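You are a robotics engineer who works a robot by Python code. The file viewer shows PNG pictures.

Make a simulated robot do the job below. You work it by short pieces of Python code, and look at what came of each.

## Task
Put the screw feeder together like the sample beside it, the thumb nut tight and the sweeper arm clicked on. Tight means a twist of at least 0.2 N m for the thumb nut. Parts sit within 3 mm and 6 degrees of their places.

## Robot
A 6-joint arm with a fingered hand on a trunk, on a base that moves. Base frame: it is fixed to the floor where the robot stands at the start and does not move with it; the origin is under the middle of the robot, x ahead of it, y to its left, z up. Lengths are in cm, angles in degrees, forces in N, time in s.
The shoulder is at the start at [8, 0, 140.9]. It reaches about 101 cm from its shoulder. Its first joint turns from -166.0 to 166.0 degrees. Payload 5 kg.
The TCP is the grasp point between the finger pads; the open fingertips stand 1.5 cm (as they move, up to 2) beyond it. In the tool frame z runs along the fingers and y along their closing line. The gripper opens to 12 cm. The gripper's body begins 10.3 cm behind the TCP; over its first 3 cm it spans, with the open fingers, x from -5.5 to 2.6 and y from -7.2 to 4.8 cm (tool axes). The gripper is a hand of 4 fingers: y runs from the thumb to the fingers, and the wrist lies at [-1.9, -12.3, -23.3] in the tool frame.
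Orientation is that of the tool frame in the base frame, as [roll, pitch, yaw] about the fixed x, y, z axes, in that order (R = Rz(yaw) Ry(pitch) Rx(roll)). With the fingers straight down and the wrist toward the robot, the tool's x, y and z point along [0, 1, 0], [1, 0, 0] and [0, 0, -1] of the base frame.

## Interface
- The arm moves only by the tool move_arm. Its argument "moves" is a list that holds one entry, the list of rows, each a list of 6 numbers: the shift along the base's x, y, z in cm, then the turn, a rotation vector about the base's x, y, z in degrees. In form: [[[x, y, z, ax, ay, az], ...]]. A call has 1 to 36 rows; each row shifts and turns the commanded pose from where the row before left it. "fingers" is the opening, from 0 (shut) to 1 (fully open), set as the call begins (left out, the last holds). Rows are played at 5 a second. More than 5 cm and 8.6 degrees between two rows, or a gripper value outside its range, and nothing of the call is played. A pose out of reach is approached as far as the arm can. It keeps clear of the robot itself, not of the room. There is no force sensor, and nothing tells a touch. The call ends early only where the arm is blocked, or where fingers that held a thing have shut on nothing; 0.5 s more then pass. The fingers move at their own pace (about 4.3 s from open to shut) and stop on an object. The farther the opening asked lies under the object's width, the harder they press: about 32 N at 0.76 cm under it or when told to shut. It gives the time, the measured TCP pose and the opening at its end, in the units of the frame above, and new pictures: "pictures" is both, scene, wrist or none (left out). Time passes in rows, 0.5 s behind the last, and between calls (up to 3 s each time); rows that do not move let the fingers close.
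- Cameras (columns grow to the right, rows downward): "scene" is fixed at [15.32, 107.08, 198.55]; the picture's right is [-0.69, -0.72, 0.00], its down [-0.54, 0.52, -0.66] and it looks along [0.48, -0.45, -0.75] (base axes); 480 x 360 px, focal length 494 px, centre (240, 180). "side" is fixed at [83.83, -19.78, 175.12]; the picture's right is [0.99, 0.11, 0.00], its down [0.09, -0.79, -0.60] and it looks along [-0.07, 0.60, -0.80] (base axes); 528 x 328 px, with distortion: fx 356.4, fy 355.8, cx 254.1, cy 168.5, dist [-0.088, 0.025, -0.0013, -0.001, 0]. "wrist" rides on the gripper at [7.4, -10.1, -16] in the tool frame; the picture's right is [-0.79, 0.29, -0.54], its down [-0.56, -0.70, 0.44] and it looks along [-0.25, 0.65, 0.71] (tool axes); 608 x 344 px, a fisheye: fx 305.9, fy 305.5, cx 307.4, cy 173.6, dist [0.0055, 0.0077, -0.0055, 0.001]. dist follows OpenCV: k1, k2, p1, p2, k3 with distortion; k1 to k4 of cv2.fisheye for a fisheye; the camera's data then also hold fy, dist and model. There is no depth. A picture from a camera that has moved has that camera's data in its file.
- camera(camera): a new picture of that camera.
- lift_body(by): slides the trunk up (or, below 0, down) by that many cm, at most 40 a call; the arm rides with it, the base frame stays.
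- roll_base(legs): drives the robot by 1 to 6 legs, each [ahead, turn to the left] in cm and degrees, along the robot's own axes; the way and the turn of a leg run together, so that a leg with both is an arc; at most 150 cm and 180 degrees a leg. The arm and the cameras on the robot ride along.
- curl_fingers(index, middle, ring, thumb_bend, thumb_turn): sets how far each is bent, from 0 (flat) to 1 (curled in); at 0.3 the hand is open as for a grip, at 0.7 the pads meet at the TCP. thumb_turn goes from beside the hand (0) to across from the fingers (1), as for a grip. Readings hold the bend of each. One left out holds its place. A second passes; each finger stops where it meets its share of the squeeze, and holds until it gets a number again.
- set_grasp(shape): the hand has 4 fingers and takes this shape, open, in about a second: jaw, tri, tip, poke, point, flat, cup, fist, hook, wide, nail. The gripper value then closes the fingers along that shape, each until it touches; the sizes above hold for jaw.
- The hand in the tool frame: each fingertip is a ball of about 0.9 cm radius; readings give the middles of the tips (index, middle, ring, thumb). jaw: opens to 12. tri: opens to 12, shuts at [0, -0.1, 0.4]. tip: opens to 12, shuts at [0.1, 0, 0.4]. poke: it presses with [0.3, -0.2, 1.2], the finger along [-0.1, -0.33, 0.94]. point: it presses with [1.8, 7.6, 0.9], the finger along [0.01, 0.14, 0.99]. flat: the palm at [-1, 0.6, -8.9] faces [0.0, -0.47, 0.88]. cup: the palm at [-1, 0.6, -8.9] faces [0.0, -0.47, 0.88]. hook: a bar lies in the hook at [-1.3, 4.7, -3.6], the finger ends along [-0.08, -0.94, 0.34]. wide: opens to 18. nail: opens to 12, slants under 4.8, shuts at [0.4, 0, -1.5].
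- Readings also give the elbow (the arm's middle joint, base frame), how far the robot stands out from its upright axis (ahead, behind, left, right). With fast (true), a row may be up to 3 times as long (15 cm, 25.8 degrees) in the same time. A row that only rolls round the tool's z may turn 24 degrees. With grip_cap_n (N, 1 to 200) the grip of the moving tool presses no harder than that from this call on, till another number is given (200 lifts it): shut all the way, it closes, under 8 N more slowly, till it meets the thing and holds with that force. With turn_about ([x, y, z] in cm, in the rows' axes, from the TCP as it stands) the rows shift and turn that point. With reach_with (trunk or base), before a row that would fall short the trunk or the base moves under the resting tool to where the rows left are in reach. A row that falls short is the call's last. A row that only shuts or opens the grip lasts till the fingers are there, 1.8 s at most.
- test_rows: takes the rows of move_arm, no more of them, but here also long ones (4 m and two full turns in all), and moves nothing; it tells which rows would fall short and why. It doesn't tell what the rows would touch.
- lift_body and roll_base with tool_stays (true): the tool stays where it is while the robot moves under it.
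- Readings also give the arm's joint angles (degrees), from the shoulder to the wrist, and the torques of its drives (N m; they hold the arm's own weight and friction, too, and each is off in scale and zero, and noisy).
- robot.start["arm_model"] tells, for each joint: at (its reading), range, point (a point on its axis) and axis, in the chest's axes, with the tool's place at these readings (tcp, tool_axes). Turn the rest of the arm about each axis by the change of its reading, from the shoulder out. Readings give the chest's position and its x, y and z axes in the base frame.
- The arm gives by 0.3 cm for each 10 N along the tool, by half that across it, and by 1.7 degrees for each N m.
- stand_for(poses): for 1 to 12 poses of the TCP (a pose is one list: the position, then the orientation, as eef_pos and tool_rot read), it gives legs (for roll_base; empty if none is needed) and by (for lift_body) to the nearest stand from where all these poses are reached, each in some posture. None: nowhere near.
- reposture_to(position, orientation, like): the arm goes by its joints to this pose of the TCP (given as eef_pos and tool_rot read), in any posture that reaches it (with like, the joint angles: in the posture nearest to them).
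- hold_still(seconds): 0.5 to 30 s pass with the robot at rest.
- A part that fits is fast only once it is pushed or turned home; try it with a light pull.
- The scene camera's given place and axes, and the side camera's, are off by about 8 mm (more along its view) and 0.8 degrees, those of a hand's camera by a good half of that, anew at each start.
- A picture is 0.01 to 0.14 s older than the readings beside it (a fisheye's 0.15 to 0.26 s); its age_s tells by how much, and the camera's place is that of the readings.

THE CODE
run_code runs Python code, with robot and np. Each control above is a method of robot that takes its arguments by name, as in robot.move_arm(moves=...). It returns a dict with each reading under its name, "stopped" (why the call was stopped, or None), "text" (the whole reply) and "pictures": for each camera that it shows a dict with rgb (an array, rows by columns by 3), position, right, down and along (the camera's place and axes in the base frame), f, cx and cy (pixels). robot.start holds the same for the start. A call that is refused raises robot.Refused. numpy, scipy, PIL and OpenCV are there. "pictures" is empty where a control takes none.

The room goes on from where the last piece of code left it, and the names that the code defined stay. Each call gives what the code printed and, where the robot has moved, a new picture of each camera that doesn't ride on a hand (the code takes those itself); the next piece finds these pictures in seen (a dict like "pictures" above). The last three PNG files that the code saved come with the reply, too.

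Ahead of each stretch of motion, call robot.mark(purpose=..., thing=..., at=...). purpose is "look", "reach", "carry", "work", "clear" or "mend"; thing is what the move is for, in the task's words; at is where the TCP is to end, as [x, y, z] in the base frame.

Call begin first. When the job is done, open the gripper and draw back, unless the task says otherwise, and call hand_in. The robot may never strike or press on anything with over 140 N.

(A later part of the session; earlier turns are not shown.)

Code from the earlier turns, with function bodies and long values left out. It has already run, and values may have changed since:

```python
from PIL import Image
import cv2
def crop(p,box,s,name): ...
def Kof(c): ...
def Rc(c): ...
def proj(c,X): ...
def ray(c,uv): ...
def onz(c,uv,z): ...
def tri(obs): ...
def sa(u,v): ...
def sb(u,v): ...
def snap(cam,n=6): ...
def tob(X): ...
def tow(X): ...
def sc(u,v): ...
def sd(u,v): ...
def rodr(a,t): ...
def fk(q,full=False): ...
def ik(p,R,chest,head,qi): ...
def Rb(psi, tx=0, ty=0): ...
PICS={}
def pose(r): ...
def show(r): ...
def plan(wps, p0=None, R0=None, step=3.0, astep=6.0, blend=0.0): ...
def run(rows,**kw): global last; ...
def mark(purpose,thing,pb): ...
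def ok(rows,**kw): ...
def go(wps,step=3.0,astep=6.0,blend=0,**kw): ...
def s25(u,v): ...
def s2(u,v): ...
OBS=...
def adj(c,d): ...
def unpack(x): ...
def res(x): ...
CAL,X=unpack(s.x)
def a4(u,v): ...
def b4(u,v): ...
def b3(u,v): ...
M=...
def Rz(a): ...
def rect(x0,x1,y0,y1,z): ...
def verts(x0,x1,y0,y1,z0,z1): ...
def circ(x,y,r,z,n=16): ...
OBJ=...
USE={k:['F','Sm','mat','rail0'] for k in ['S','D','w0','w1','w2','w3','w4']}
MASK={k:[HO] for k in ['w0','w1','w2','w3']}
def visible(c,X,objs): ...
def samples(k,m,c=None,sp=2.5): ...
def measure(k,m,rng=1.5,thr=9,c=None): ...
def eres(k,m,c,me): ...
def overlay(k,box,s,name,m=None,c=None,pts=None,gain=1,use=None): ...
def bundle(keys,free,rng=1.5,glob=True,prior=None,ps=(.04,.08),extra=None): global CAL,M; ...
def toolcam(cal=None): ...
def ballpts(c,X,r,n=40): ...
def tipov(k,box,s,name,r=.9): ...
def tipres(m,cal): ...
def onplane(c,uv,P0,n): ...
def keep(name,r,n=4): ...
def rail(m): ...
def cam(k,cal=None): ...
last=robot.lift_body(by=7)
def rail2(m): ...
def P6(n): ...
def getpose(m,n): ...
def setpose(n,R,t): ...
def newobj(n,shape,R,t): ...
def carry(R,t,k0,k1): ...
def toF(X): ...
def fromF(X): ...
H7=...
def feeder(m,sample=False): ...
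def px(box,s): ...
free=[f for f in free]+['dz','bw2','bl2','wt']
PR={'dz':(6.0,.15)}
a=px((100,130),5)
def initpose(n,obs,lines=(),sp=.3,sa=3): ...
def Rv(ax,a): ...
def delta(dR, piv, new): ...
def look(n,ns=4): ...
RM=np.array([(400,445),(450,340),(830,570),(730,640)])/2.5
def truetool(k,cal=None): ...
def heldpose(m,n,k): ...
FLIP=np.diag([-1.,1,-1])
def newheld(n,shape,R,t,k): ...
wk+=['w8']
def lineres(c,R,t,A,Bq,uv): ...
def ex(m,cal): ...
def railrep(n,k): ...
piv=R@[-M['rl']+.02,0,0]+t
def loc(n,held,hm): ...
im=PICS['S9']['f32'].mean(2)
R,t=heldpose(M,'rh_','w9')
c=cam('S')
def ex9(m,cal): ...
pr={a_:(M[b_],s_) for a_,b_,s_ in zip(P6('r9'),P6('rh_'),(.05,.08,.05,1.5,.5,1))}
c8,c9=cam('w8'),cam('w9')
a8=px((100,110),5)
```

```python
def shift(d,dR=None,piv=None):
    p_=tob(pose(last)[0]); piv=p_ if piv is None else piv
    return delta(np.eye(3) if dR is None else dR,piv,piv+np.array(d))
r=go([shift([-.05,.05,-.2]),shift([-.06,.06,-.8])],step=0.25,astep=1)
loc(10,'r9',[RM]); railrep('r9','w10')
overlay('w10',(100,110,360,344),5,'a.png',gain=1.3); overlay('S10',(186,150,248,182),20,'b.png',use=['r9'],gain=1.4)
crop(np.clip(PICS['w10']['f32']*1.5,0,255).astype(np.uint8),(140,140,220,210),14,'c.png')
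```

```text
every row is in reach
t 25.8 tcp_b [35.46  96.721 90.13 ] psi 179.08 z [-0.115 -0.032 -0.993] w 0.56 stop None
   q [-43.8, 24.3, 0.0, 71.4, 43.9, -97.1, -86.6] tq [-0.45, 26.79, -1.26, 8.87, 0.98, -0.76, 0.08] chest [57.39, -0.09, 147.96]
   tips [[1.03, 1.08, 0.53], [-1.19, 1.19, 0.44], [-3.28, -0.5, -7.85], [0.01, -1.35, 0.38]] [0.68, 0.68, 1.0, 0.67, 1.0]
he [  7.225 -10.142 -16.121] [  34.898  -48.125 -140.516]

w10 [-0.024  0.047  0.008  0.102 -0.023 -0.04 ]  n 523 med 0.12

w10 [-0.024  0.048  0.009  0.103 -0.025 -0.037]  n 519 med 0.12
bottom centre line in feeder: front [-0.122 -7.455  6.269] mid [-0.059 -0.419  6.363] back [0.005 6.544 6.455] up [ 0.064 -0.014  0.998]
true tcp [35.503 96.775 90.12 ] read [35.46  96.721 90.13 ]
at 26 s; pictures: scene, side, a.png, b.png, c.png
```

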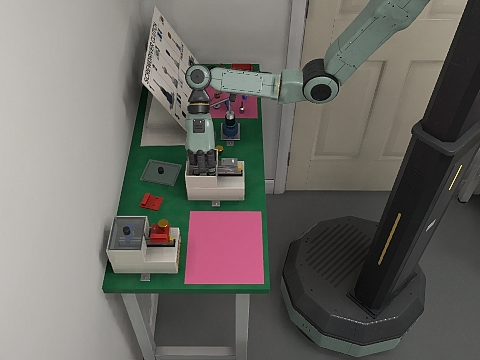

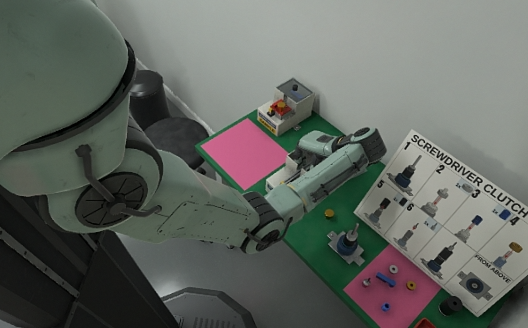

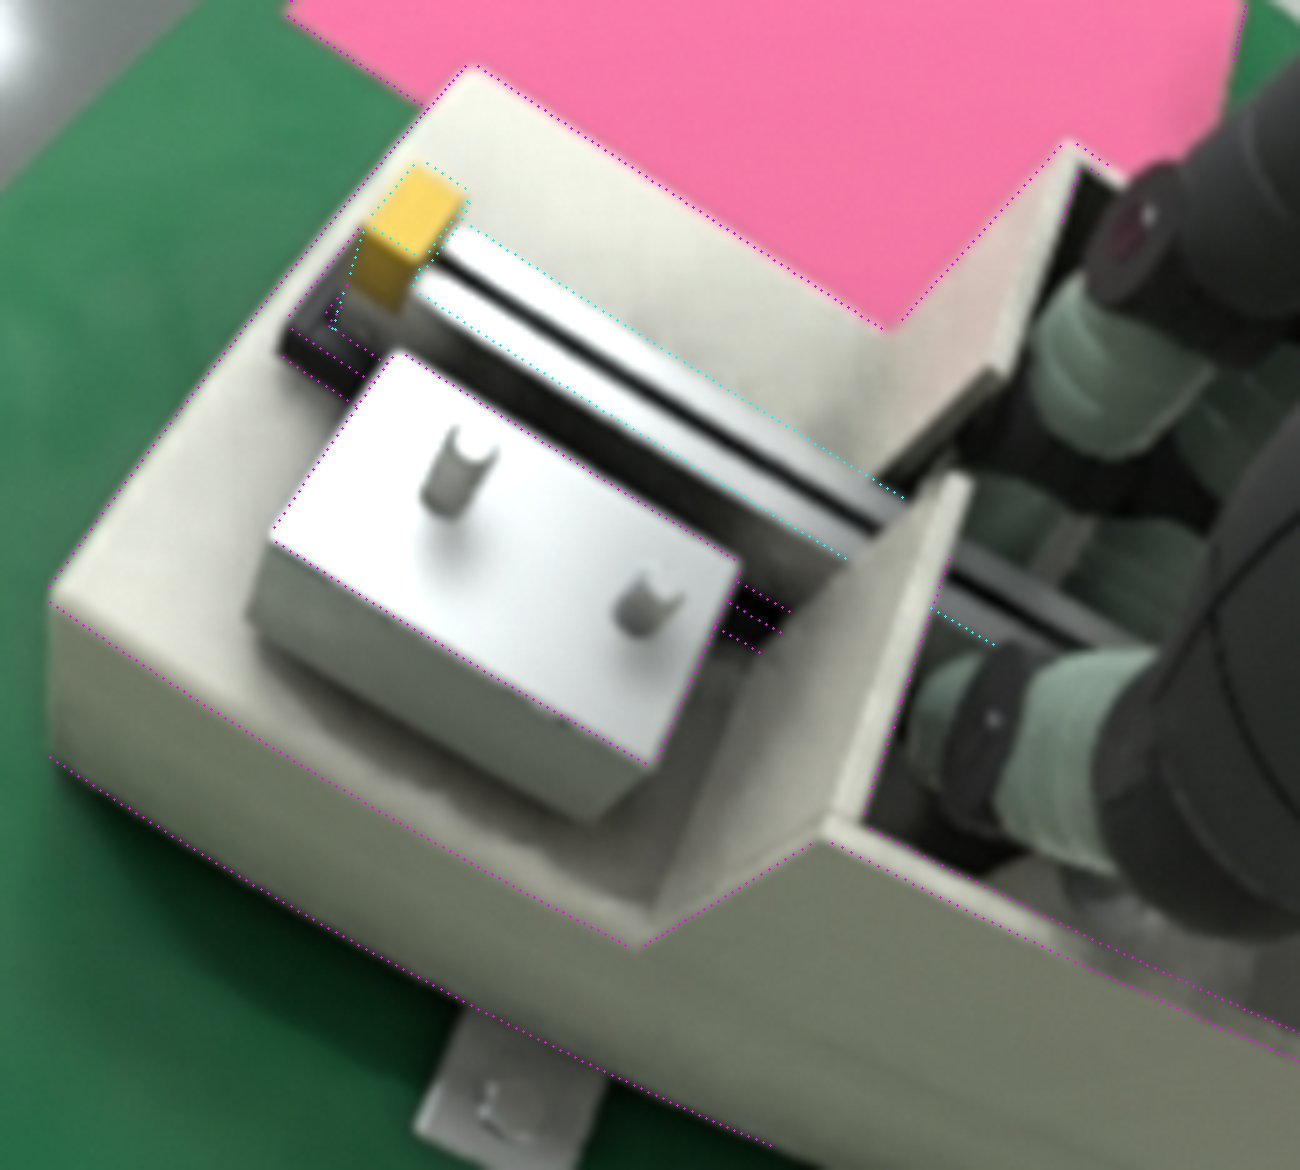

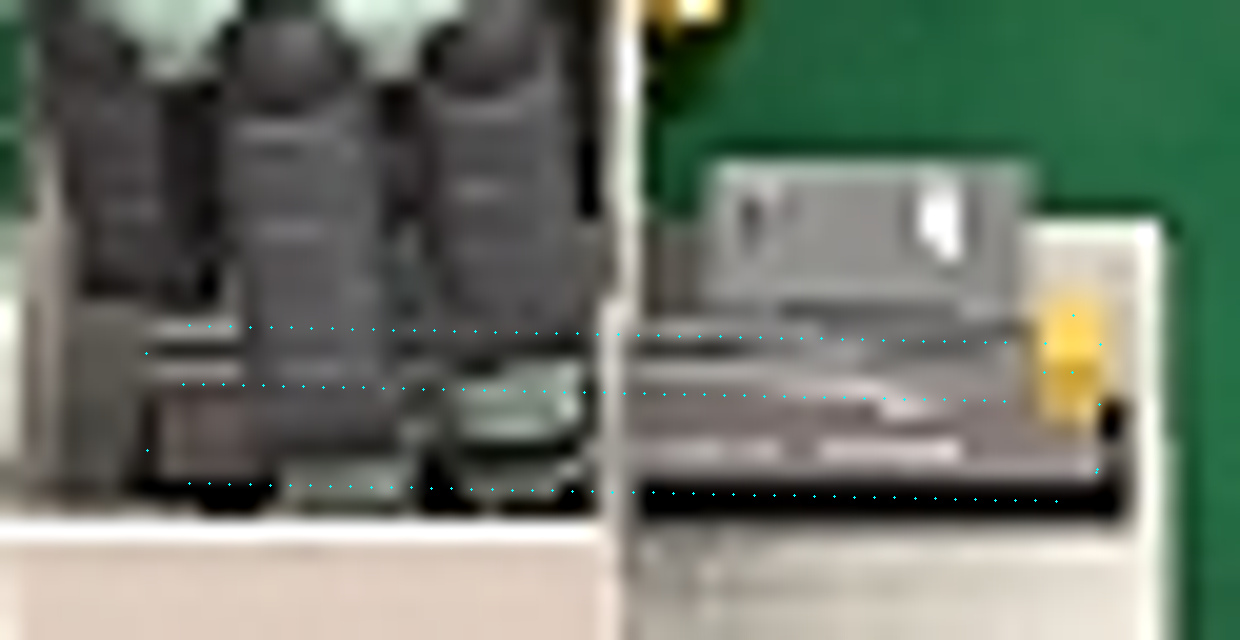

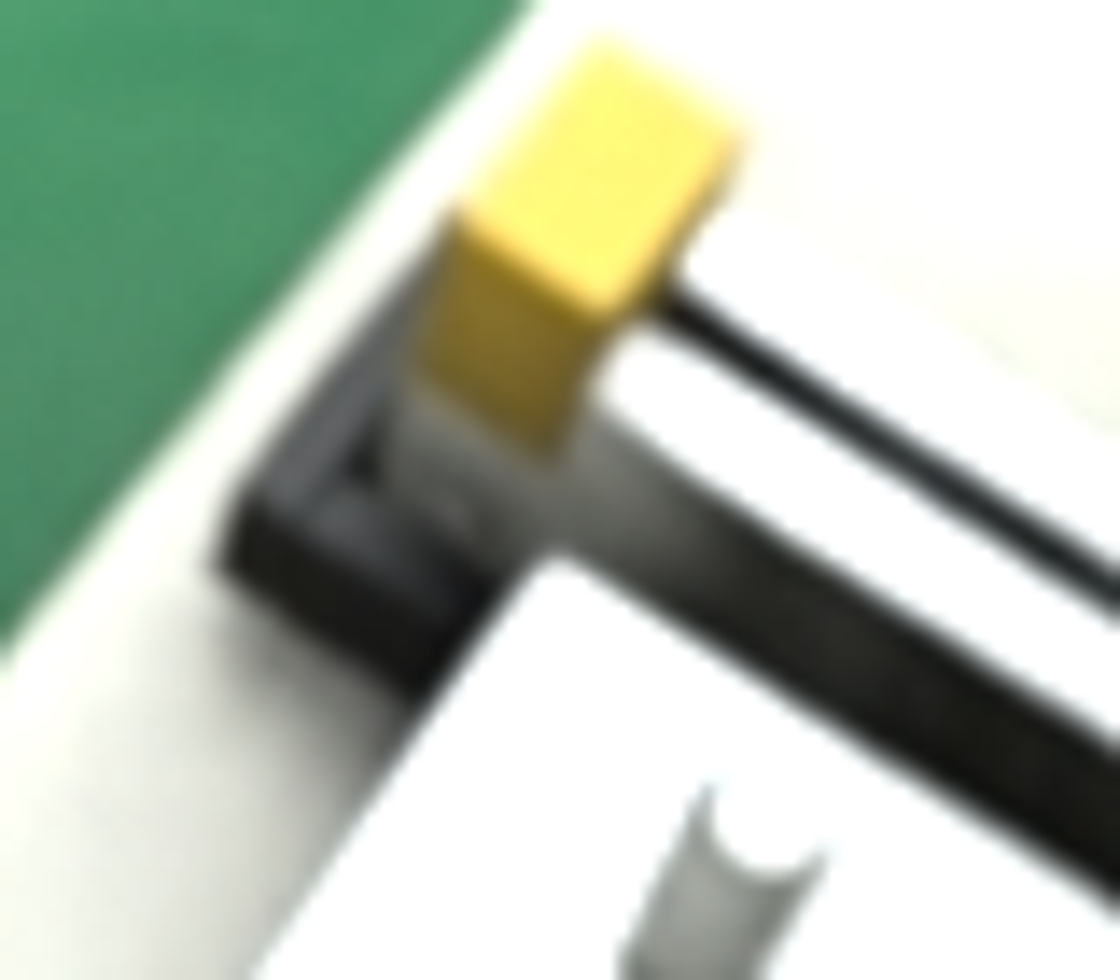

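```python
mark('clear','rail of the screw feeder',[35.5,96.9,97])
last=robot.curl_fingers(index=0.635,middle=0.645,thumb_bend=0.635); show(last)
OBJ['railF']=lambda m,k:(Rz(m['fa']+90),np.array([m['fu'],m['fv'],m['tz']])+Rz(m['fa'])@[0,-.48,m['dz']])+rail(m)
loc(11,'railF',[RM])
overlay('w11',(100,110,360,344),5,'a.png',gain=1.2); overlay('S11',(186,150,248,182),20,'b.png',use=['railF'],gain=1.4)
```

```text
t 27.0 tcp_b [35.577 96.598 90.08 ] psi 179.16 z [-0.114 -0.035 -0.993] w 2.23 stop None
   q [-43.7, 24.4, 0.0, 71.0, 43.8, -97.1, -86.7] tq [-2.16, 28.8, -1.26, 8.57, 1.24, -0.27, 0.08] chest [57.39, -0.12, 147.95]
   tips [[1.12, 1.85, 0.52], [-1.23, 1.66, 0.48], [-3.28, -0.5, -7.85], [0.04, -1.78, 0.38]] [0.63, 0.64, 1.0, 0.66, 1.0]
he [  7.17  -10.107 -15.883] [  34.877  -48.199 -140.647]

w11 [-0.005  0.046  0.007  0.04   0.073 -0.056]  n 514 med 0.12

w11 [-0.004  0.047  0.007  0.041  0.071 -0.051]  n 518 med 0.11
at 27 s; pictures: scene, side, a.png, b.png
```

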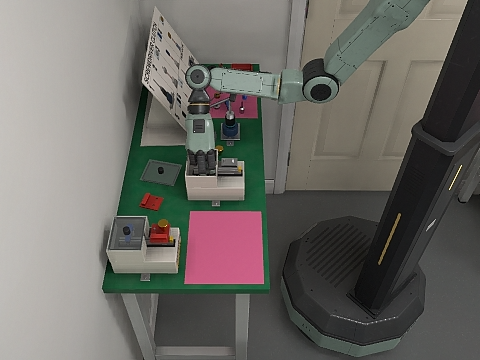

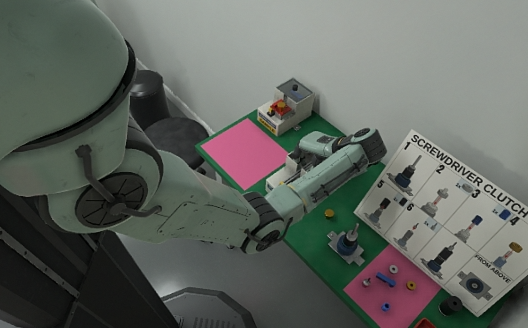

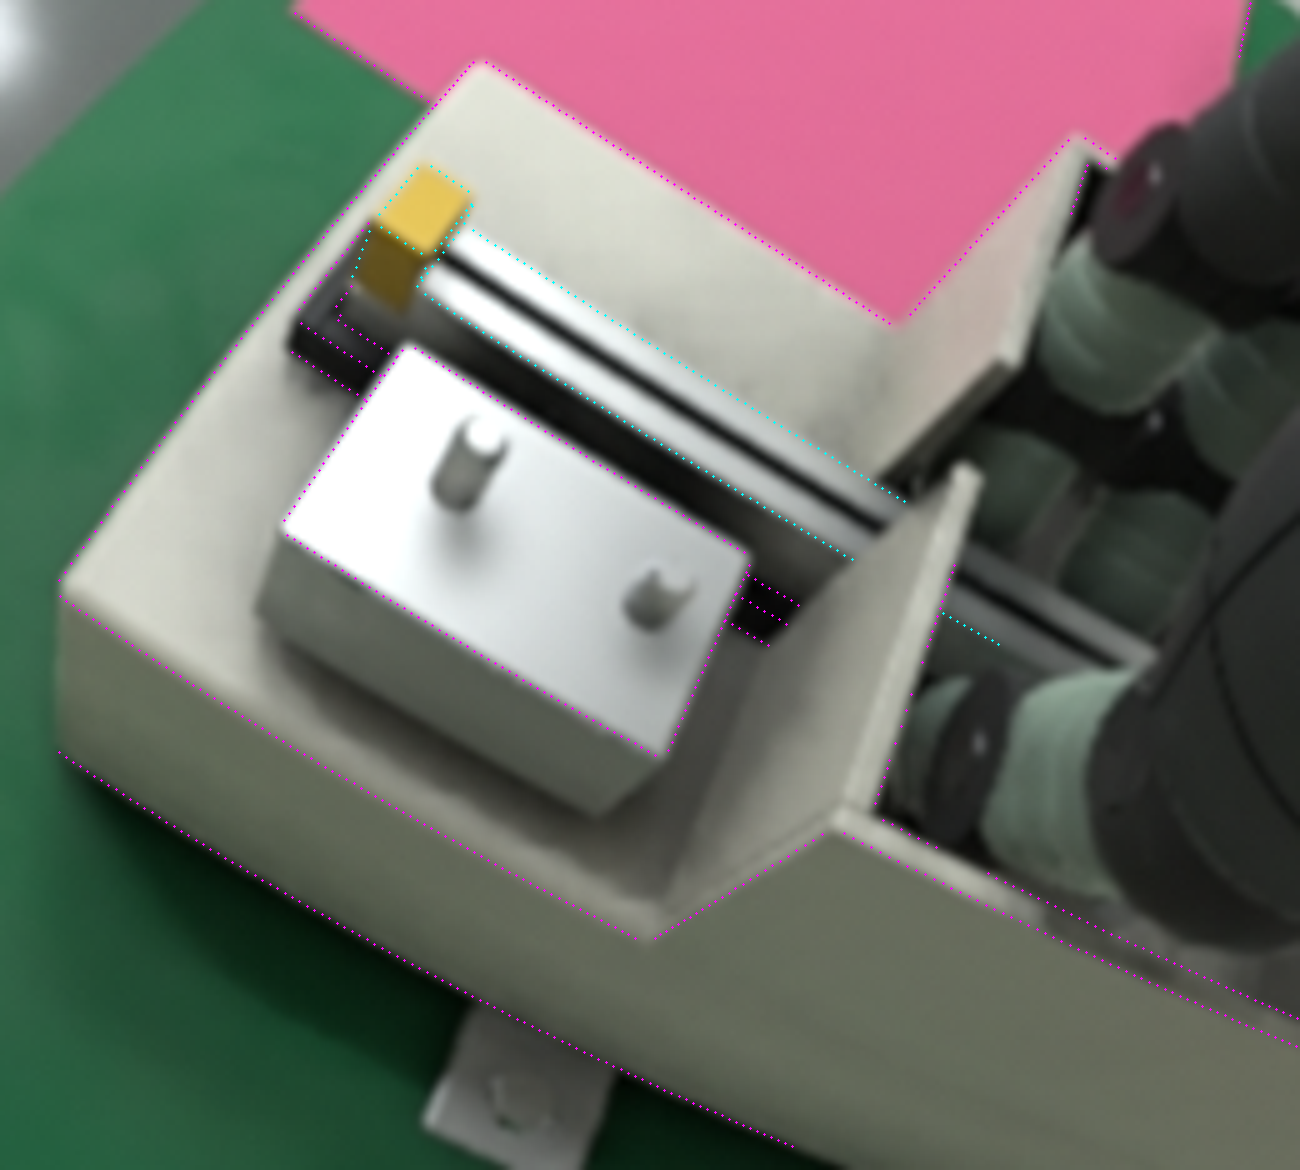

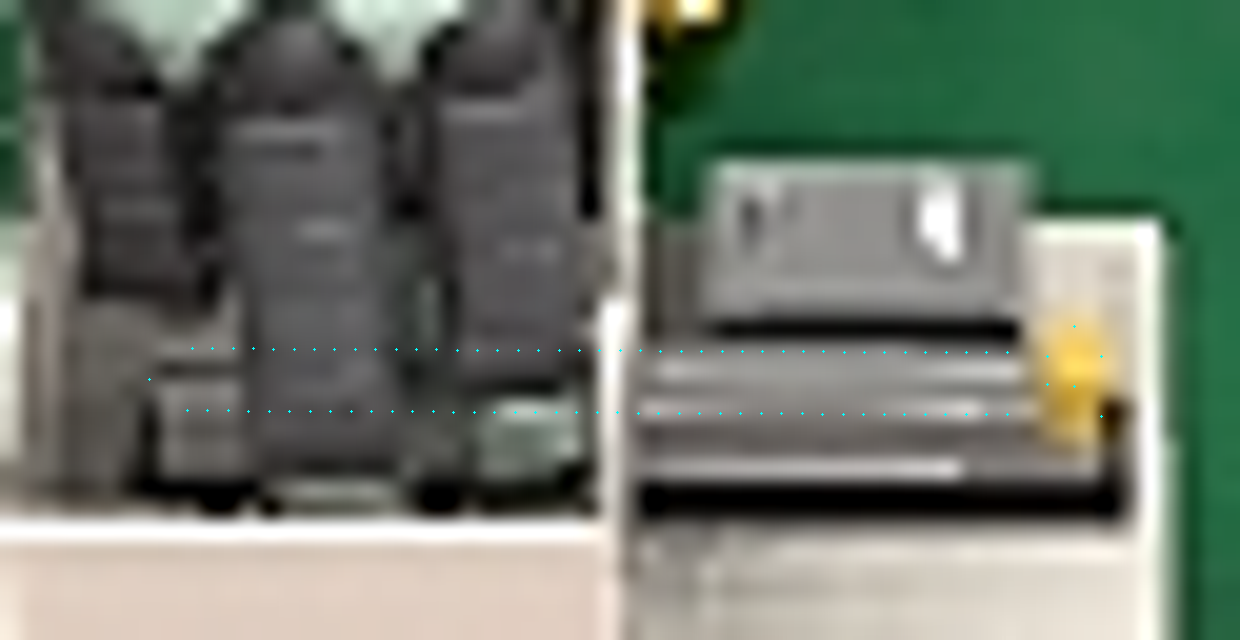

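```python
def ortho(k,ctr,z,size,ppc=120,ang=0,gain=1.,grid=1.):
    n=int(size*ppc); gx=(np.arange(n)+.5-n/2)/ppc; X,Y=np.meshgrid(gx,-gx)
    Pw=np.c_[X.ravel(),Y.ravel(),0*X.ravel()]@Rz(ang).T+[ctr[0],ctr[1],z]
    uv=proj(cam(k),Pw).astype(np.float32).reshape(n,n,2)
    im=cv2.remap(PICS[k]['f32'],uv[...,0],uv[...,1],cv2.INTER_CUBIC); im=np.clip(im*gain,0,255).astype(np.uint8)
    if grid:
        for x in np.arange(-10,10.1,grid):
            for y in np.arange(-10,10.1,grid): cv2.circle(im,(int(n/2+x*ppc),int(n/2+y*ppc)),3 if x==0 and y==0 else 1,(0,255,255),-1)
    cv2.putText(im,k,(5,20),0,.7,(255,255,255),2); return im
def sheet(ims,name,cols=3):
    while len(ims)%cols: ims.append(np.zeros_like(ims[0]))
    Image.fromarray(np.vstack([np.hstack(ims[i:i+cols]) for i in range(0,len(ims),cols)])).save(name)
h1=tri([(cam(k),np.array(uv)) for k,uv in OBS['h1'].items()]); h2=tri([(cam(k),np.array(uv)) for k,uv in OBS['h2'].items()]); print(h1,h2)
sheet([ortho(k,h1[0]+Rz(254)@[-1,1,0],82.35,8,55,254,1.3) for k in ('w1','w2','w3','S','D','w7')],'a.png')
sm=np.array([M['su']+2.7,M['sv']-5.05,0])
sheet([ortho(k,sm+[-1,1,0],M['tz']+8.6,8,55,0,1.3) for k in ('w1','w2','w0','S','D')],'b.png')
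c7,c8,c9,c10,c11=[cam('w%d'%i) for i in (7,8,9,10,11)]; c3,c4=cam('w3'),cam('w4')
for n,o in {'stud top':[(c3,b3(668,862)),(c4,a4(566,524)),(c7,a(364,536)),(c8,a8(421,482)),(c9,a8(466,471)),(c11,a8(484,432))],
 'pin top':[(c3,b3(671,716)),(c4,a4(660,455)),(c8,a8(601,620)),(c9,a8(651,607)),(c11,a8(675,581))]}.items():
    X,e=tri(o); print(n,toF(X),e)
sheet([ortho(k,fromF([2.7,-3.7,0]),M['tz']+8.18,5,85,0,1.) for k in ('w3','w4','w7','w8','w9','w11')],'c.png')
```

```text
(array([ 27.687, 113.   ,  82.439]), [array([-0.1,  0. ]), array([-0. ,  0.1]), array([0.1, 0.3]), array([ 0.1, -0.2]), array([-0.1, -0.2])]) (array([ 30.113, 112.286,  82.513]), [array([-0.2,  0.2]), array([ 0.2, -0.1]), array([0.4, 0.5]), array([0. , 0.1]), array([-0.1,  0.1])])
stud top [ 2.721 -5.057  9.415] [array([ 0.3, -0.1]), array([-0.2, -0. ]), array([ 0.1, -0.8]), array([0.1, 0.2]), array([-0.1,  0.3]), array([-0.1,  0.4])]
pin top [ 2.741 -2.478  9.023] [array([0.5, 0.3]), array([-0.4,  0.2]), array([0.7, 0.4]), array([0.1, 0.5]), array([ 0.3, -0.8])]
at 27 s; pictures: a.png, b.png, c.png
```

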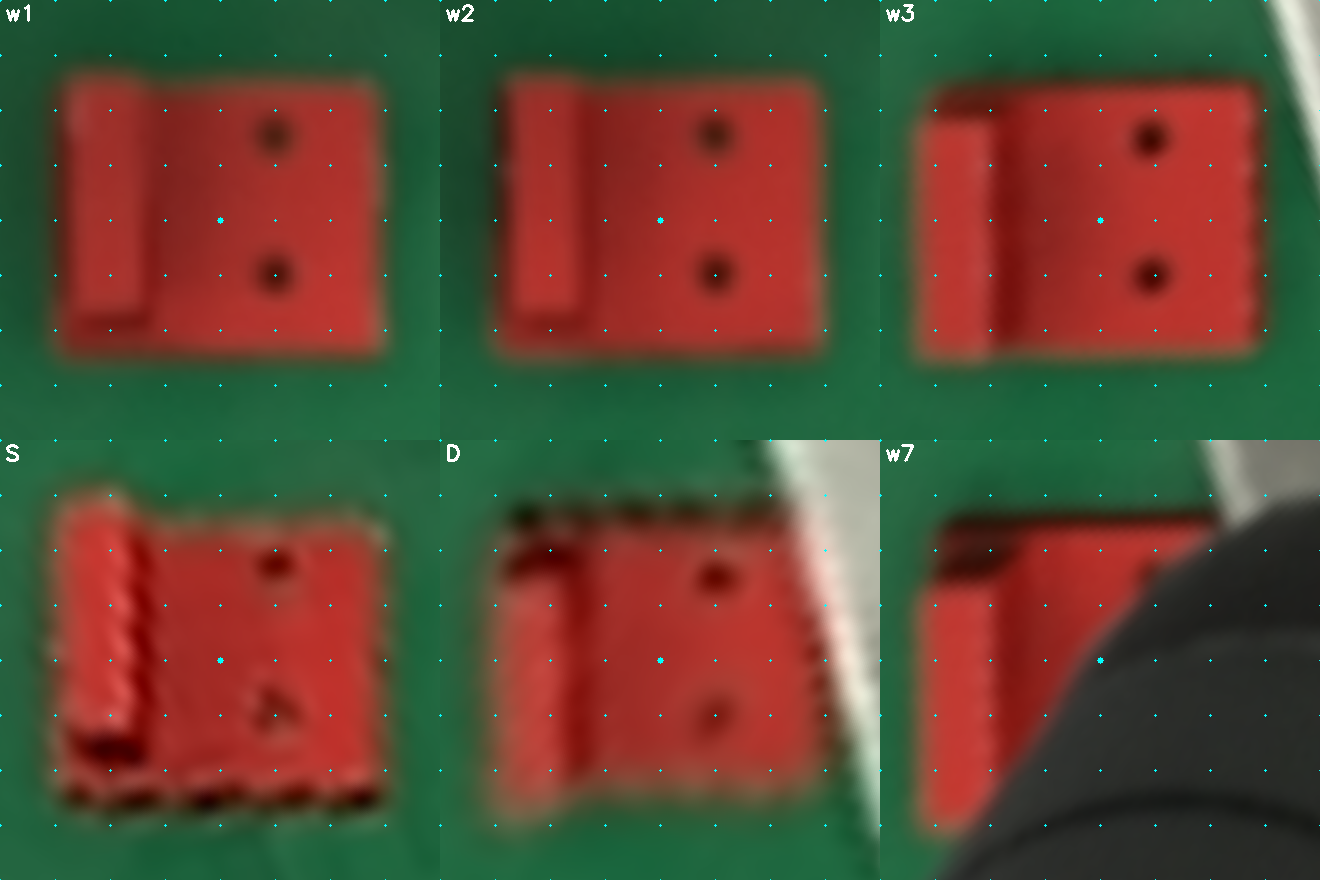

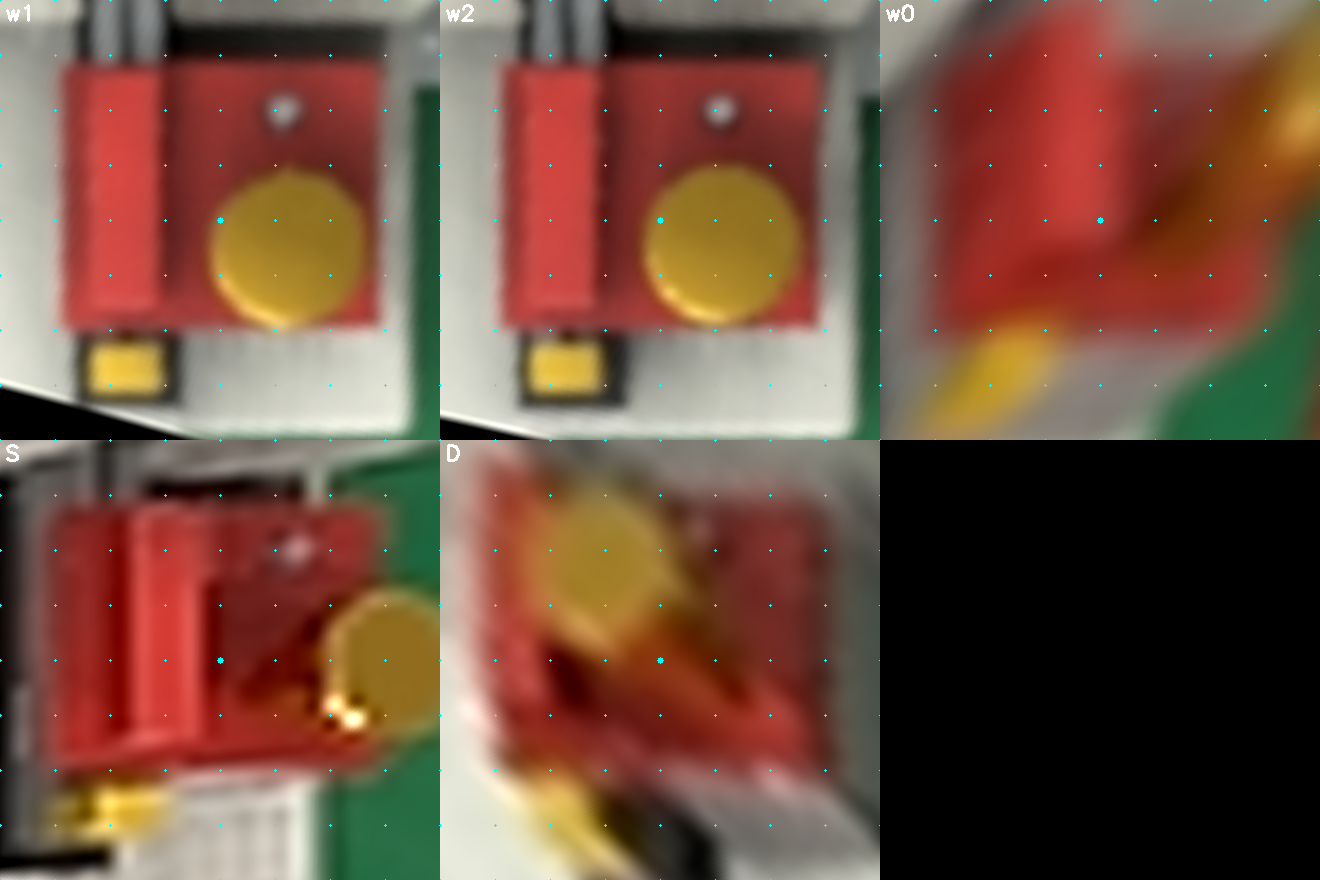

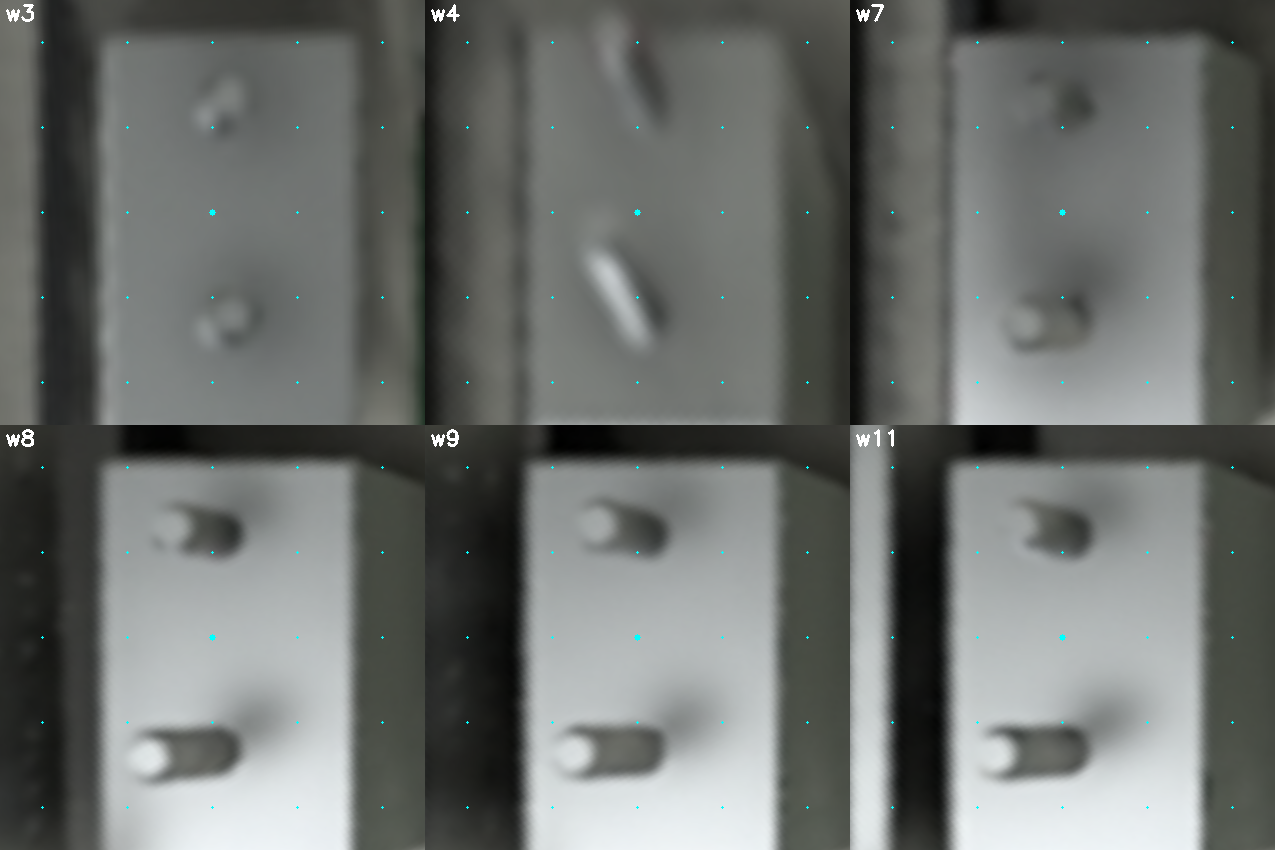

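```python
M.update(px0=-3.9,px1=1.9,py0=-1.42,py1=3.45,pt=.45,qx0=-3.4,qx1=-2.1,qy0=-1.15,qy1=3.15,qh=1.55,pu=27.69,pv=113.0,pa=253.8,hr=.35,hd=2.53,
 nr=1.3,nh=2.6,nb=1.5,nsr=.7,nu=49.35,nv=94.0,stx=2.73,sty=-5.03,spz=8.18,snz=8.63)
def plate(m,holes=True):
    g=type('o',(),m)
    E=rect(g.px0,g.px1,g.py0,g.py1,g.pt)+rect(g.px0,g.px1,g.py0,g.py1,0)+rect(g.qx0,g.qx1,g.qy0,g.qy1,g.qh)+verts(g.qx0,g.qx1,g.qy0,g.qy1,g.pt,g.qh)
    if holes: E+=circ(0,0,g.hr,g.pt,10)+circ(0,g.hd,g.hr,g.pt,10)
    return np.array(E,float),np.array([(g.px0,g.px1,g.py0,g.py1,0,g.pt),(g.qx0,g.qx1,g.qy0,g.qy1,0,g.qh)])
def nut(m):
    g=type('o',(),m); return np.array(circ(0,0,g.nr,g.nh,32),float),np.zeros((0,6))
def smp(m,x): return np.array([m['su'],m['sv'],m['tz']])+Rz(m['sa'])@x
OBJ['pl0']=lambda m,k:(Rz(m['pa']),np.array([m['pu'],m['pv'],m['tz']]))+plate(m,k[0]=='w')
OBJ['nut0']=lambda m,k:(np.eye(3),np.array([m['nu'],m['nv'],m['tz']]))+nut(m)
M.update(snx=2.73,sny=-4.6)
OBJ['nutS']=lambda m,k:(np.eye(3),smp(m,[m['snx'],m['sny'],m['snz']]))+nut(m)
for k in ('S','D','w1','w2','w3','w7'): USE[k]=USE[k]+['pl0']
for k in ('S','D','w3','w4','w5'): USE[k]=USE[k]+['nut0']
for k in ('S','D','w1','w2'): USE[k]=USE[k]+['nutS']
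PF='px0 px1 py0 py1 pt qx0 qx1 qy0 qy1 qh pu pv pa hr hd nr nh nu nv snx sny snz'.split()
for rg in (1.5,1.): bundle(['S','D']+wk,free+PF+P6('rh_'),rg,extra=ex,ps=(.08,.12),prior=dict(PR,yb=(1.35,.05)))
overlay('w3',(70,80,140,145),14,'a.png'); overlay('w2',(20,180,250,344),6,'b.png')
```

```text
tz=81.921(0.084) fu=35.425(0.039) fv=94.493(0.052) fa=-0.034(0.106) su=10.395(0.059) sv=112.147(0.078) sa=-0.144(0.149) bw=5.541(0.010) bl=8.536(0.033) dh=5.848(0.027) hh=10.984(0.031) hy=-0.520(0.030) cw=1.034(0.008) cy0=-7.994(0.032) cy1=6.952(0.039) cz=6.714(0.029) ct=0.355(0.011) kx0=1.395(0.017) kx1=4.337(0.016) ky0=-6.431(0.031) ky1=-1.628(0.030) kz=8.158(0.038) mu=13.860(0.052) mv=91.439(0.060) ma=0.055(0.116) mw=12.126(0.023) ml=10.589(0.020) ru=53.791(0.124) rv=81.926(0.057) ra=0.039(0.156) rl=7.059(0.114) rw=0.621(0.005) rh=2.066(0.031) yl=0.809(0.017) yh=2.673(0.042) yw=0.604(0.015) yb=1.351(0.050) dz=6.039(0.031) bw2=5.503(0.011) bl2=8.546(0.030) wt=0.316(0.007) px0=-3.742(0.060) px1=1.885(0.044) py0=-1.432(0.054) py1=3.465(0.056) pt=0.502(0.050) qx0=-3.419(0.068) qx1=-2.115(0.076) qy0=-0.997(0.101) qy1=3.259(0.082) qh=1.626(0.092) pu=27.669(0.071) pv=112.979(0.074) pa=254.545(0.539) hr=0.291(0.025) hd=2.509(0.068) nr=1.333(0.012) nh=2.628(0.052) nu=49.377(0.050) nv=93.936(0.063) snx=2.803(0.031) sny=-4.642(0.046) snz=8.850(0.103) rh_x=-2.660(0.119) rh_y=-0.114(0.040) rh_z=-1.953(0.075) rh_a=-1.897(0.535) rh_b=-2.375(0.217) rh_c=1.109(0.187)
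he [ 0.149  0.09   0.179 -0.288  0.032  0.02 ] [0.038 0.043 0.073 0.07  0.074 0.089] 
S [-0.344  0.013 -0.523 -0.329  0.449 -0.45 ]  n 556 med 0.17
D [ 0.178  0.018 -0.343 -0.164  0.265  0.107]  n 502 med 0.15
w0 [-0.004  0.009  0.024 -0.059 -0.074 -0.025]  n 228 med 0.15
w1 [-0.029  0.091 -0.028 -0.137 -0.045 -0.091]  n 290 med 0.12
w2 [ 0.006 -0.043  0.011  0.049 -0.     0.026]  n 312 med 0.11
w3 [ 0.017 -0.038  0.088 -0.056  0.054  0.028]  n 918 med 0.12
w4 [ 0.019 -0.06  -0.115 -0.004 -0.055  0.181]  n 650 med 0.17
w5 [-0.003  0.005  0.02  -0.081  0.021 -0.071]  n 286 med 0.10
w7 [-0.097 -0.001 -0.004  0.099 -0.061 -0.025]  n 905 med 0.10
w8 [ 0.066  0.029 -0.006  0.165  0.144 -0.012]  n 739 med 0.13
tz=81.916(0.084) fu=35.424(0.039) fv=94.497(0.052) fa=-0.041(0.106) su=10.391(0.059) sv=112.144(0.078) sa=-0.134(0.149) bw=5.542(0.010) bl=8.538(0.033) dh=5.851(0.027) hh=10.985(0.031) hy=-0.521(0.029) cw=1.032(0.008) cy0=-7.993(0.032) cy1=6.950(0.039) cz=6.723(0.029) ct=0.357(0.011) kx0=1.395(0.017) kx1=4.337(0.016) ky0=-6.432(0.031) ky1=-1.628(0.030) kz=8.161(0.038) mu=13.856(0.051) mv=91.447(0.059) ma=0.043(0.116) mw=12.126(0.023) ml=10.591(0.020) ru=53.793(0.126) rv=81.926(0.057) ra=0.034(0.156) rl=7.058(0.117) rw=0.620(0.005) rh=2.066(0.031) yl=0.809(0.017) yh=2.676(0.042) yw=0.604(0.015) yb=1.351(0.050) dz=6.044(0.031) bw2=5.505(0.011) bl2=8.548(0.029) wt=0.318(0.007) px0=-3.729(0.082) px1=1.883(0.044) py0=-1.432(0.054) py1=3.472(0.055) pt=0.504(0.049) qx0=-3.424(0.067) qx1=-2.131(0.074) qy0=-0.992(0.102) qy1=3.268(0.082) qh=1.621(0.090) pu=27.664(0.071) pv=112.982(0.074) pa=254.695(0.541) hr=0.290(0.025) hd=2.509(0.068) nr=1.336(0.012) nh=2.621(0.052) nu=49.378(0.050) nv=93.944(0.063) snx=2.808(0.031) sny=-4.642(0.045) snz=8.893(0.101) rh_x=-2.660(0.121) rh_y=-0.112(0.040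) rh_z=-1.955(0.075) rh_a=-1.858(0.534) rh_b=-2.404(0.217) rh_c=1.102(0.187)
he [ 0.152  0.092  0.182 -0.288  0.026  0.024] [0.038 0.043 0.074 0.07  0.074 0.089] 
S [-0.3   -0.117 -0.569 -0.382  0.428 -0.414]  n 519 med 0.13
D [ 0.093  0.031 -0.386 -0.156  0.305  0.089]  n 469 med 0.12
w0 [-0.005  0.009  0.026 -0.055 -0.076 -0.03 ]  n 184 med 0.11
w1 [-0.033  0.094 -0.029 -0.129 -0.048 -0.099]  n 284 med 0.10
w2 [ 0.005 -0.041  0.011  0.055 -0.006  0.017]  n 302 med 0.10
w3 [ 0.018 -0.039  0.089 -0.053  0.054  0.033]  n 912 med 0.11
w4 [ 0.02  -0.06  -0.117 -0.007 -0.054  0.182]  n 640 med 0.16
w5 [-0.004  0.005  0.021 -0.084  0.02  -0.07 ]  n 282 med 0.10
w7 [-0.095 -0.002 -0.005  0.089 -0.057 -0.018]  n 869 med 0.09
w8 [ 0.067  0.029 -0.007  0.159  0.149 -0.005]  n 731 med 0.12
at 27 s; pictures: a.png, b.png
```

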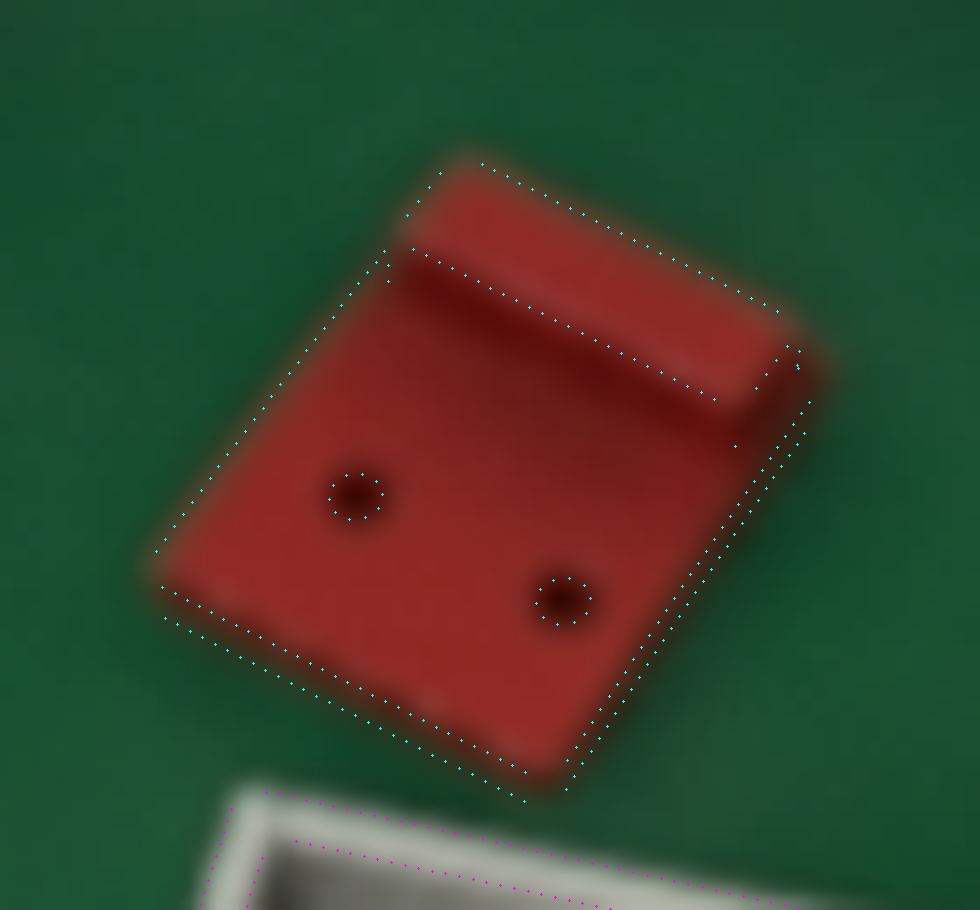

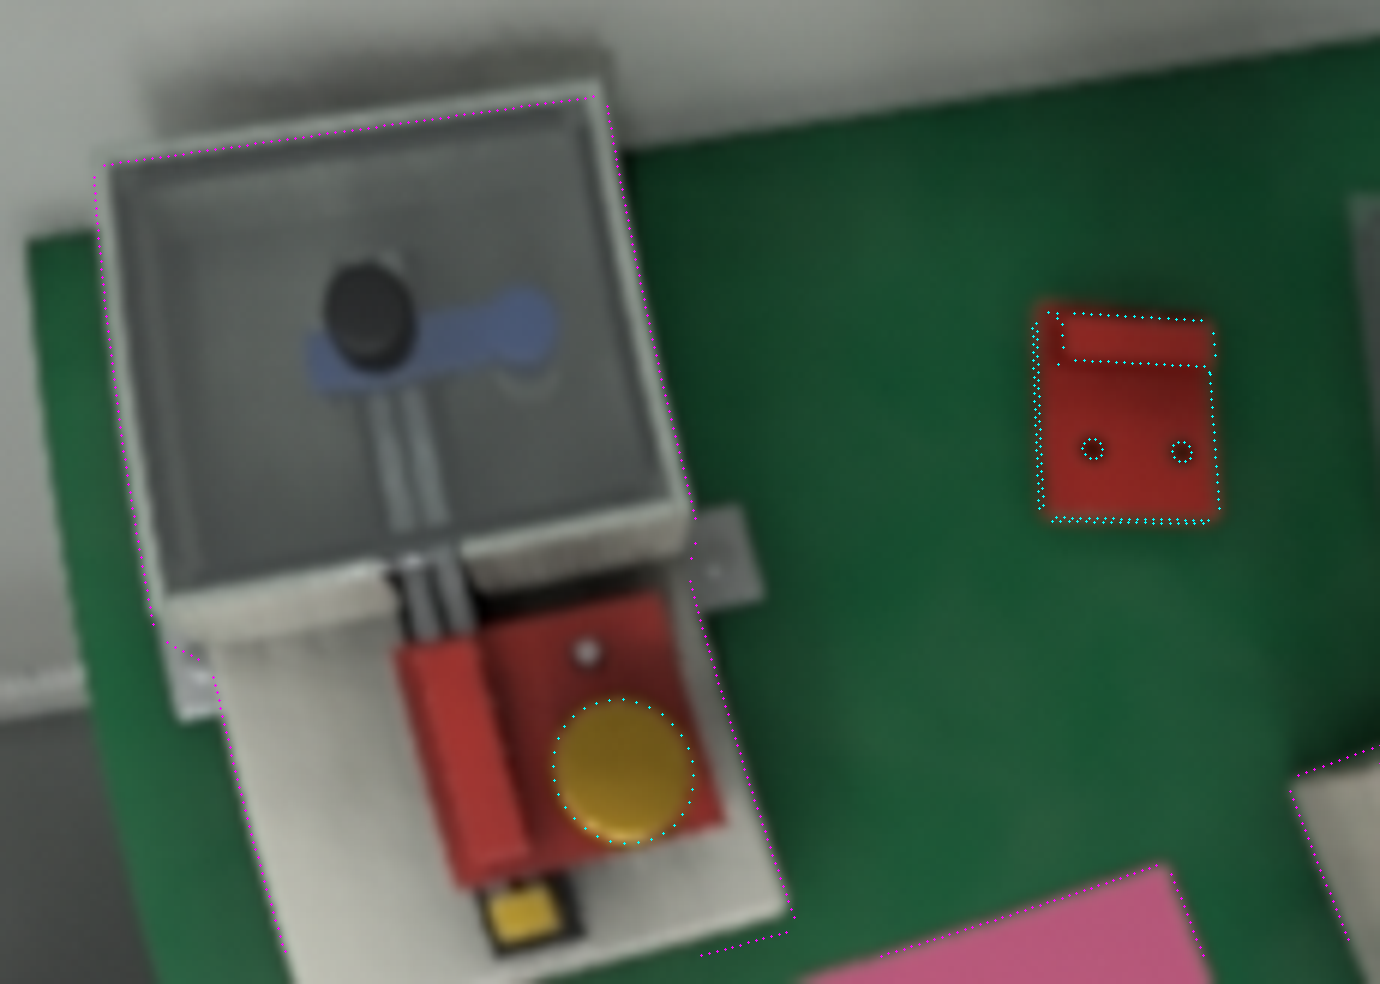

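```python
M.update(sv=112.53,sny=-5.03,lh=11.2)
def sample(m):
    mm=dict(m); mm['hh']=m['lh']; return feeder(mm,True)
OBJ['Sm']=lambda m,k:(Rz(m['sa']),np.array([m['su'],m['sv'],m['tz']]))+sample(m)
OBJ['plS']=lambda m,k:(Rz(m['sa']),smp(m,[m['snx'],m['sny'],m['spz']]))+plate(m,False)
for k in ('S','D','w1','w2'): USE[k]=USE[k]+['plS']
free+=['lh']; PF+=['spz']; M['px0']=-3.88
for rg in (1.5,1.): bundle(['S','D']+wk,free+PF+P6('rh_'),rg,extra=ex,ps=(.08,.12),prior=dict(PR,yb=(1.35,.05)))
overlay('w2',(20,180,250,344),6,'b.png')
Gp=np.array([M['pu'],M['pv'],M['tz']])+Rz(M['pa'])@[(M['qx0']+M['qx1'])/2,1.25,0]; print(Gp)
p_,R_=pose(last); pb=tob(p_)
rows=plan([(pb+[.05,.15,2.0],R_),(pb+[.2,.4,6.2],Rb(176,-5)),([31.5,109,96.5],Rb(112)),([Gp[0],Gp[1]-.3,91],Rb(M['pa']-180+3)),([Gp[0],Gp[1],87],Rb(M['pa']-180))],step=2.2,astep=7,blend=1)
print(len(rows),ok(rows))
print('wall',onz(cam('w2'),s25(600,480),M['tz']),onz(cam('w3'),s25(500,222),M['tz']))
```

```text
tz=81.876(0.085) fu=35.430(0.039) fv=94.478(0.052) fa=-0.032(0.107) su=10.386(0.060) sv=112.458(0.077) sa=-0.079(0.148) bw=5.525(0.010) bl=8.517(0.032) dh=5.881(0.028) hh=11.020(0.033) hy=-0.514(0.029) cw=1.032(0.008) cy0=-7.983(0.032) cy1=6.940(0.038) cz=6.749(0.030) ct=0.354(0.011) kx0=1.392(0.017) kx1=4.329(0.016) ky0=-6.422(0.031) ky1=-1.624(0.030) kz=8.194(0.039) mu=13.874(0.052) mv=91.421(0.060) ma=0.047(0.117) mw=12.113(0.023) ml=10.583(0.020) ru=53.796(0.124) rv=81.937(0.057) ra=0.073(0.157) rl=7.061(0.114) rw=0.620(0.005) rh=2.067(0.031) yl=0.809(0.017) yh=2.676(0.042) yw=0.604(0.015) yb=1.351(0.050) dz=6.072(0.032) bw2=5.498(0.011) bl2=8.536(0.029) wt=0.311(0.007) lh=11.250(0.059) px0=-3.953(0.033) px1=1.831(0.029) py0=-1.405(0.030) py1=3.467(0.032) pt=0.495(0.049) qx0=-3.457(0.038) qx1=-2.195(0.032) qy0=-1.026(0.068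) qy1=3.265(0.058) qh=1.598(0.064) pu=27.654(0.062) pv=112.929(0.069) pa=254.573(0.523) hr=0.289(0.026) hd=2.521(0.058) nr=1.337(0.012) nh=2.637(0.052) nu=49.376(0.050) nv=93.936(0.062) snx=2.784(0.029) sny=-4.970(0.042) snz=8.884(0.106) spz=8.172(0.099) rh_x=-2.652(0.118) rh_y=-0.115(0.040) rh_z=-1.950(0.075) rh_a=-1.907(0.534) rh_b=-2.388(0.217) rh_c=1.129(0.188)
he [ 0.158  0.074  0.197 -0.335 -0.001 -0.017] [0.038 0.044 0.074 0.071 0.074 0.09 ] 
S [-0.376 -0.027 -0.508 -0.349  0.462 -0.46 ]  n 598 med 0.17
D [ 0.105 -0.01  -0.34  -0.194  0.3    0.076]  n 523 med 0.15
w0 [-0.     0.002  0.049 -0.066 -0.047 -0.063]  n 198 med 0.14
w1 [-0.007  0.076 -0.067 -0.128 -0.05  -0.084]  n 386 med 0.12
w2 [ 0.034 -0.062 -0.034  0.058 -0.004  0.028]  n 430 med 0.15
w3 [-0.003 -0.027  0.132 -0.067  0.044  0.032]  n 928 med 0.12
w4 [ 0.013 -0.073 -0.12  -0.011 -0.042  0.166]  n 650 med 0.17
w5 [-0.008  0.017  0.016 -0.087  0.02  -0.084]  n 287 med 0.12
w7 [-0.11   0.009  0.016  0.113 -0.08   0.004]  n 902 med 0.10
w8 [0.05  0.036 0.005 0.172 0.133 0.006]  n 735 med 0.13
tz=81.868(0.085) fu=35.431(0.039) fv=94.475(0.051) fa=-0.034(0.107) su=10.386(0.060) sv=112.449(0.076) sa=-0.086(0.148) bw=5.522(0.010) bl=8.511(0.031) dh=5.885(0.028) hh=11.025(0.033) hy=-0.514(0.029) cw=1.030(0.008) cy0=-7.978(0.031) cy1=6.932(0.038) cz=6.762(0.030) ct=0.355(0.011) kx0=1.391(0.017) kx1=4.326(0.016) ky0=-6.418(0.030) ky1=-1.622(0.029) kz=8.199(0.039) mu=13.881(0.052) mv=91.419(0.060) ma=0.045(0.117) mw=12.106(0.023) ml=10.580(0.020) ru=53.790(0.123) rv=81.942(0.057) ra=0.075(0.157) rl=7.055(0.113) rw=0.620(0.005) rh=2.066(0.031) yl=0.808(0.017) yh=2.678(0.043) yw=0.603(0.015) yb=1.351(0.050) dz=6.080(0.032) bw2=5.496(0.011) bl2=8.531(0.029) wt=0.312(0.007) lh=11.304(0.052) px0=-3.964(0.032) px1=1.833(0.029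) py0=-1.415(0.030) py1=3.468(0.031) pt=0.495(0.047) qx0=-3.457(0.037) qx1=-2.196(0.031) qy0=-1.023(0.066) qy1=3.257(0.058) qh=1.585(0.063) pu=27.659(0.062) pv=112.926(0.069) pa=254.627(0.518) hr=0.289(0.026) hd=2.515(0.058) nr=1.336(0.012) nh=2.639(0.052) nu=49.372(0.050) nv=93.935(0.062) snx=2.785(0.028) sny=-4.961(0.041) snz=8.870(0.103) spz=8.155(0.097) rh_x=-2.655(0.117) rh_y=-0.111(0.040) rh_z=-1.950(0.075) rh_a=-1.893(0.536) rh_b=-2.381(0.217) rh_c=1.142(0.188)
he [ 0.163  0.071  0.207 -0.346 -0.015 -0.015] [0.038 0.044 0.074 0.071 0.074 0.09 ] 
S [-0.395  0.001 -0.464 -0.34   0.468 -0.474]  n 594 med 0.17
D [ 0.105 -0.124 -0.318 -0.255  0.297  0.077]  n 470 med 0.11
w0 [ 0.006 -0.     0.048 -0.062 -0.037 -0.06 ]  n 192 med 0.13
w1 [ 0.     0.069 -0.075 -0.135 -0.05  -0.081]  n 383 med 0.12
w2 [ 0.042 -0.067 -0.041  0.052 -0.008  0.029]  n 415 med 0.14
w3 [-0.009 -0.02   0.141 -0.062  0.039  0.031]  n 924 med 0.12
w4 [ 0.011 -0.077 -0.119 -0.01  -0.04   0.156]  n 640 med 0.17
w5 [-0.012  0.017  0.015 -0.084  0.018 -0.093]  n 282 med 0.11
w7 [-0.115  0.013  0.022  0.114 -0.081  0.012]  n 870 med 0.09
w8 [0.046 0.038 0.008 0.173 0.133 0.011]  n 732 med 0.13
[ 29.614 115.321  81.868]
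every row is in reach
21 True
wall [ 38.268 122.582  81.868] [ 42.191 123.207  81.868]
at 27 s; pictures: scene, side, b.png
```

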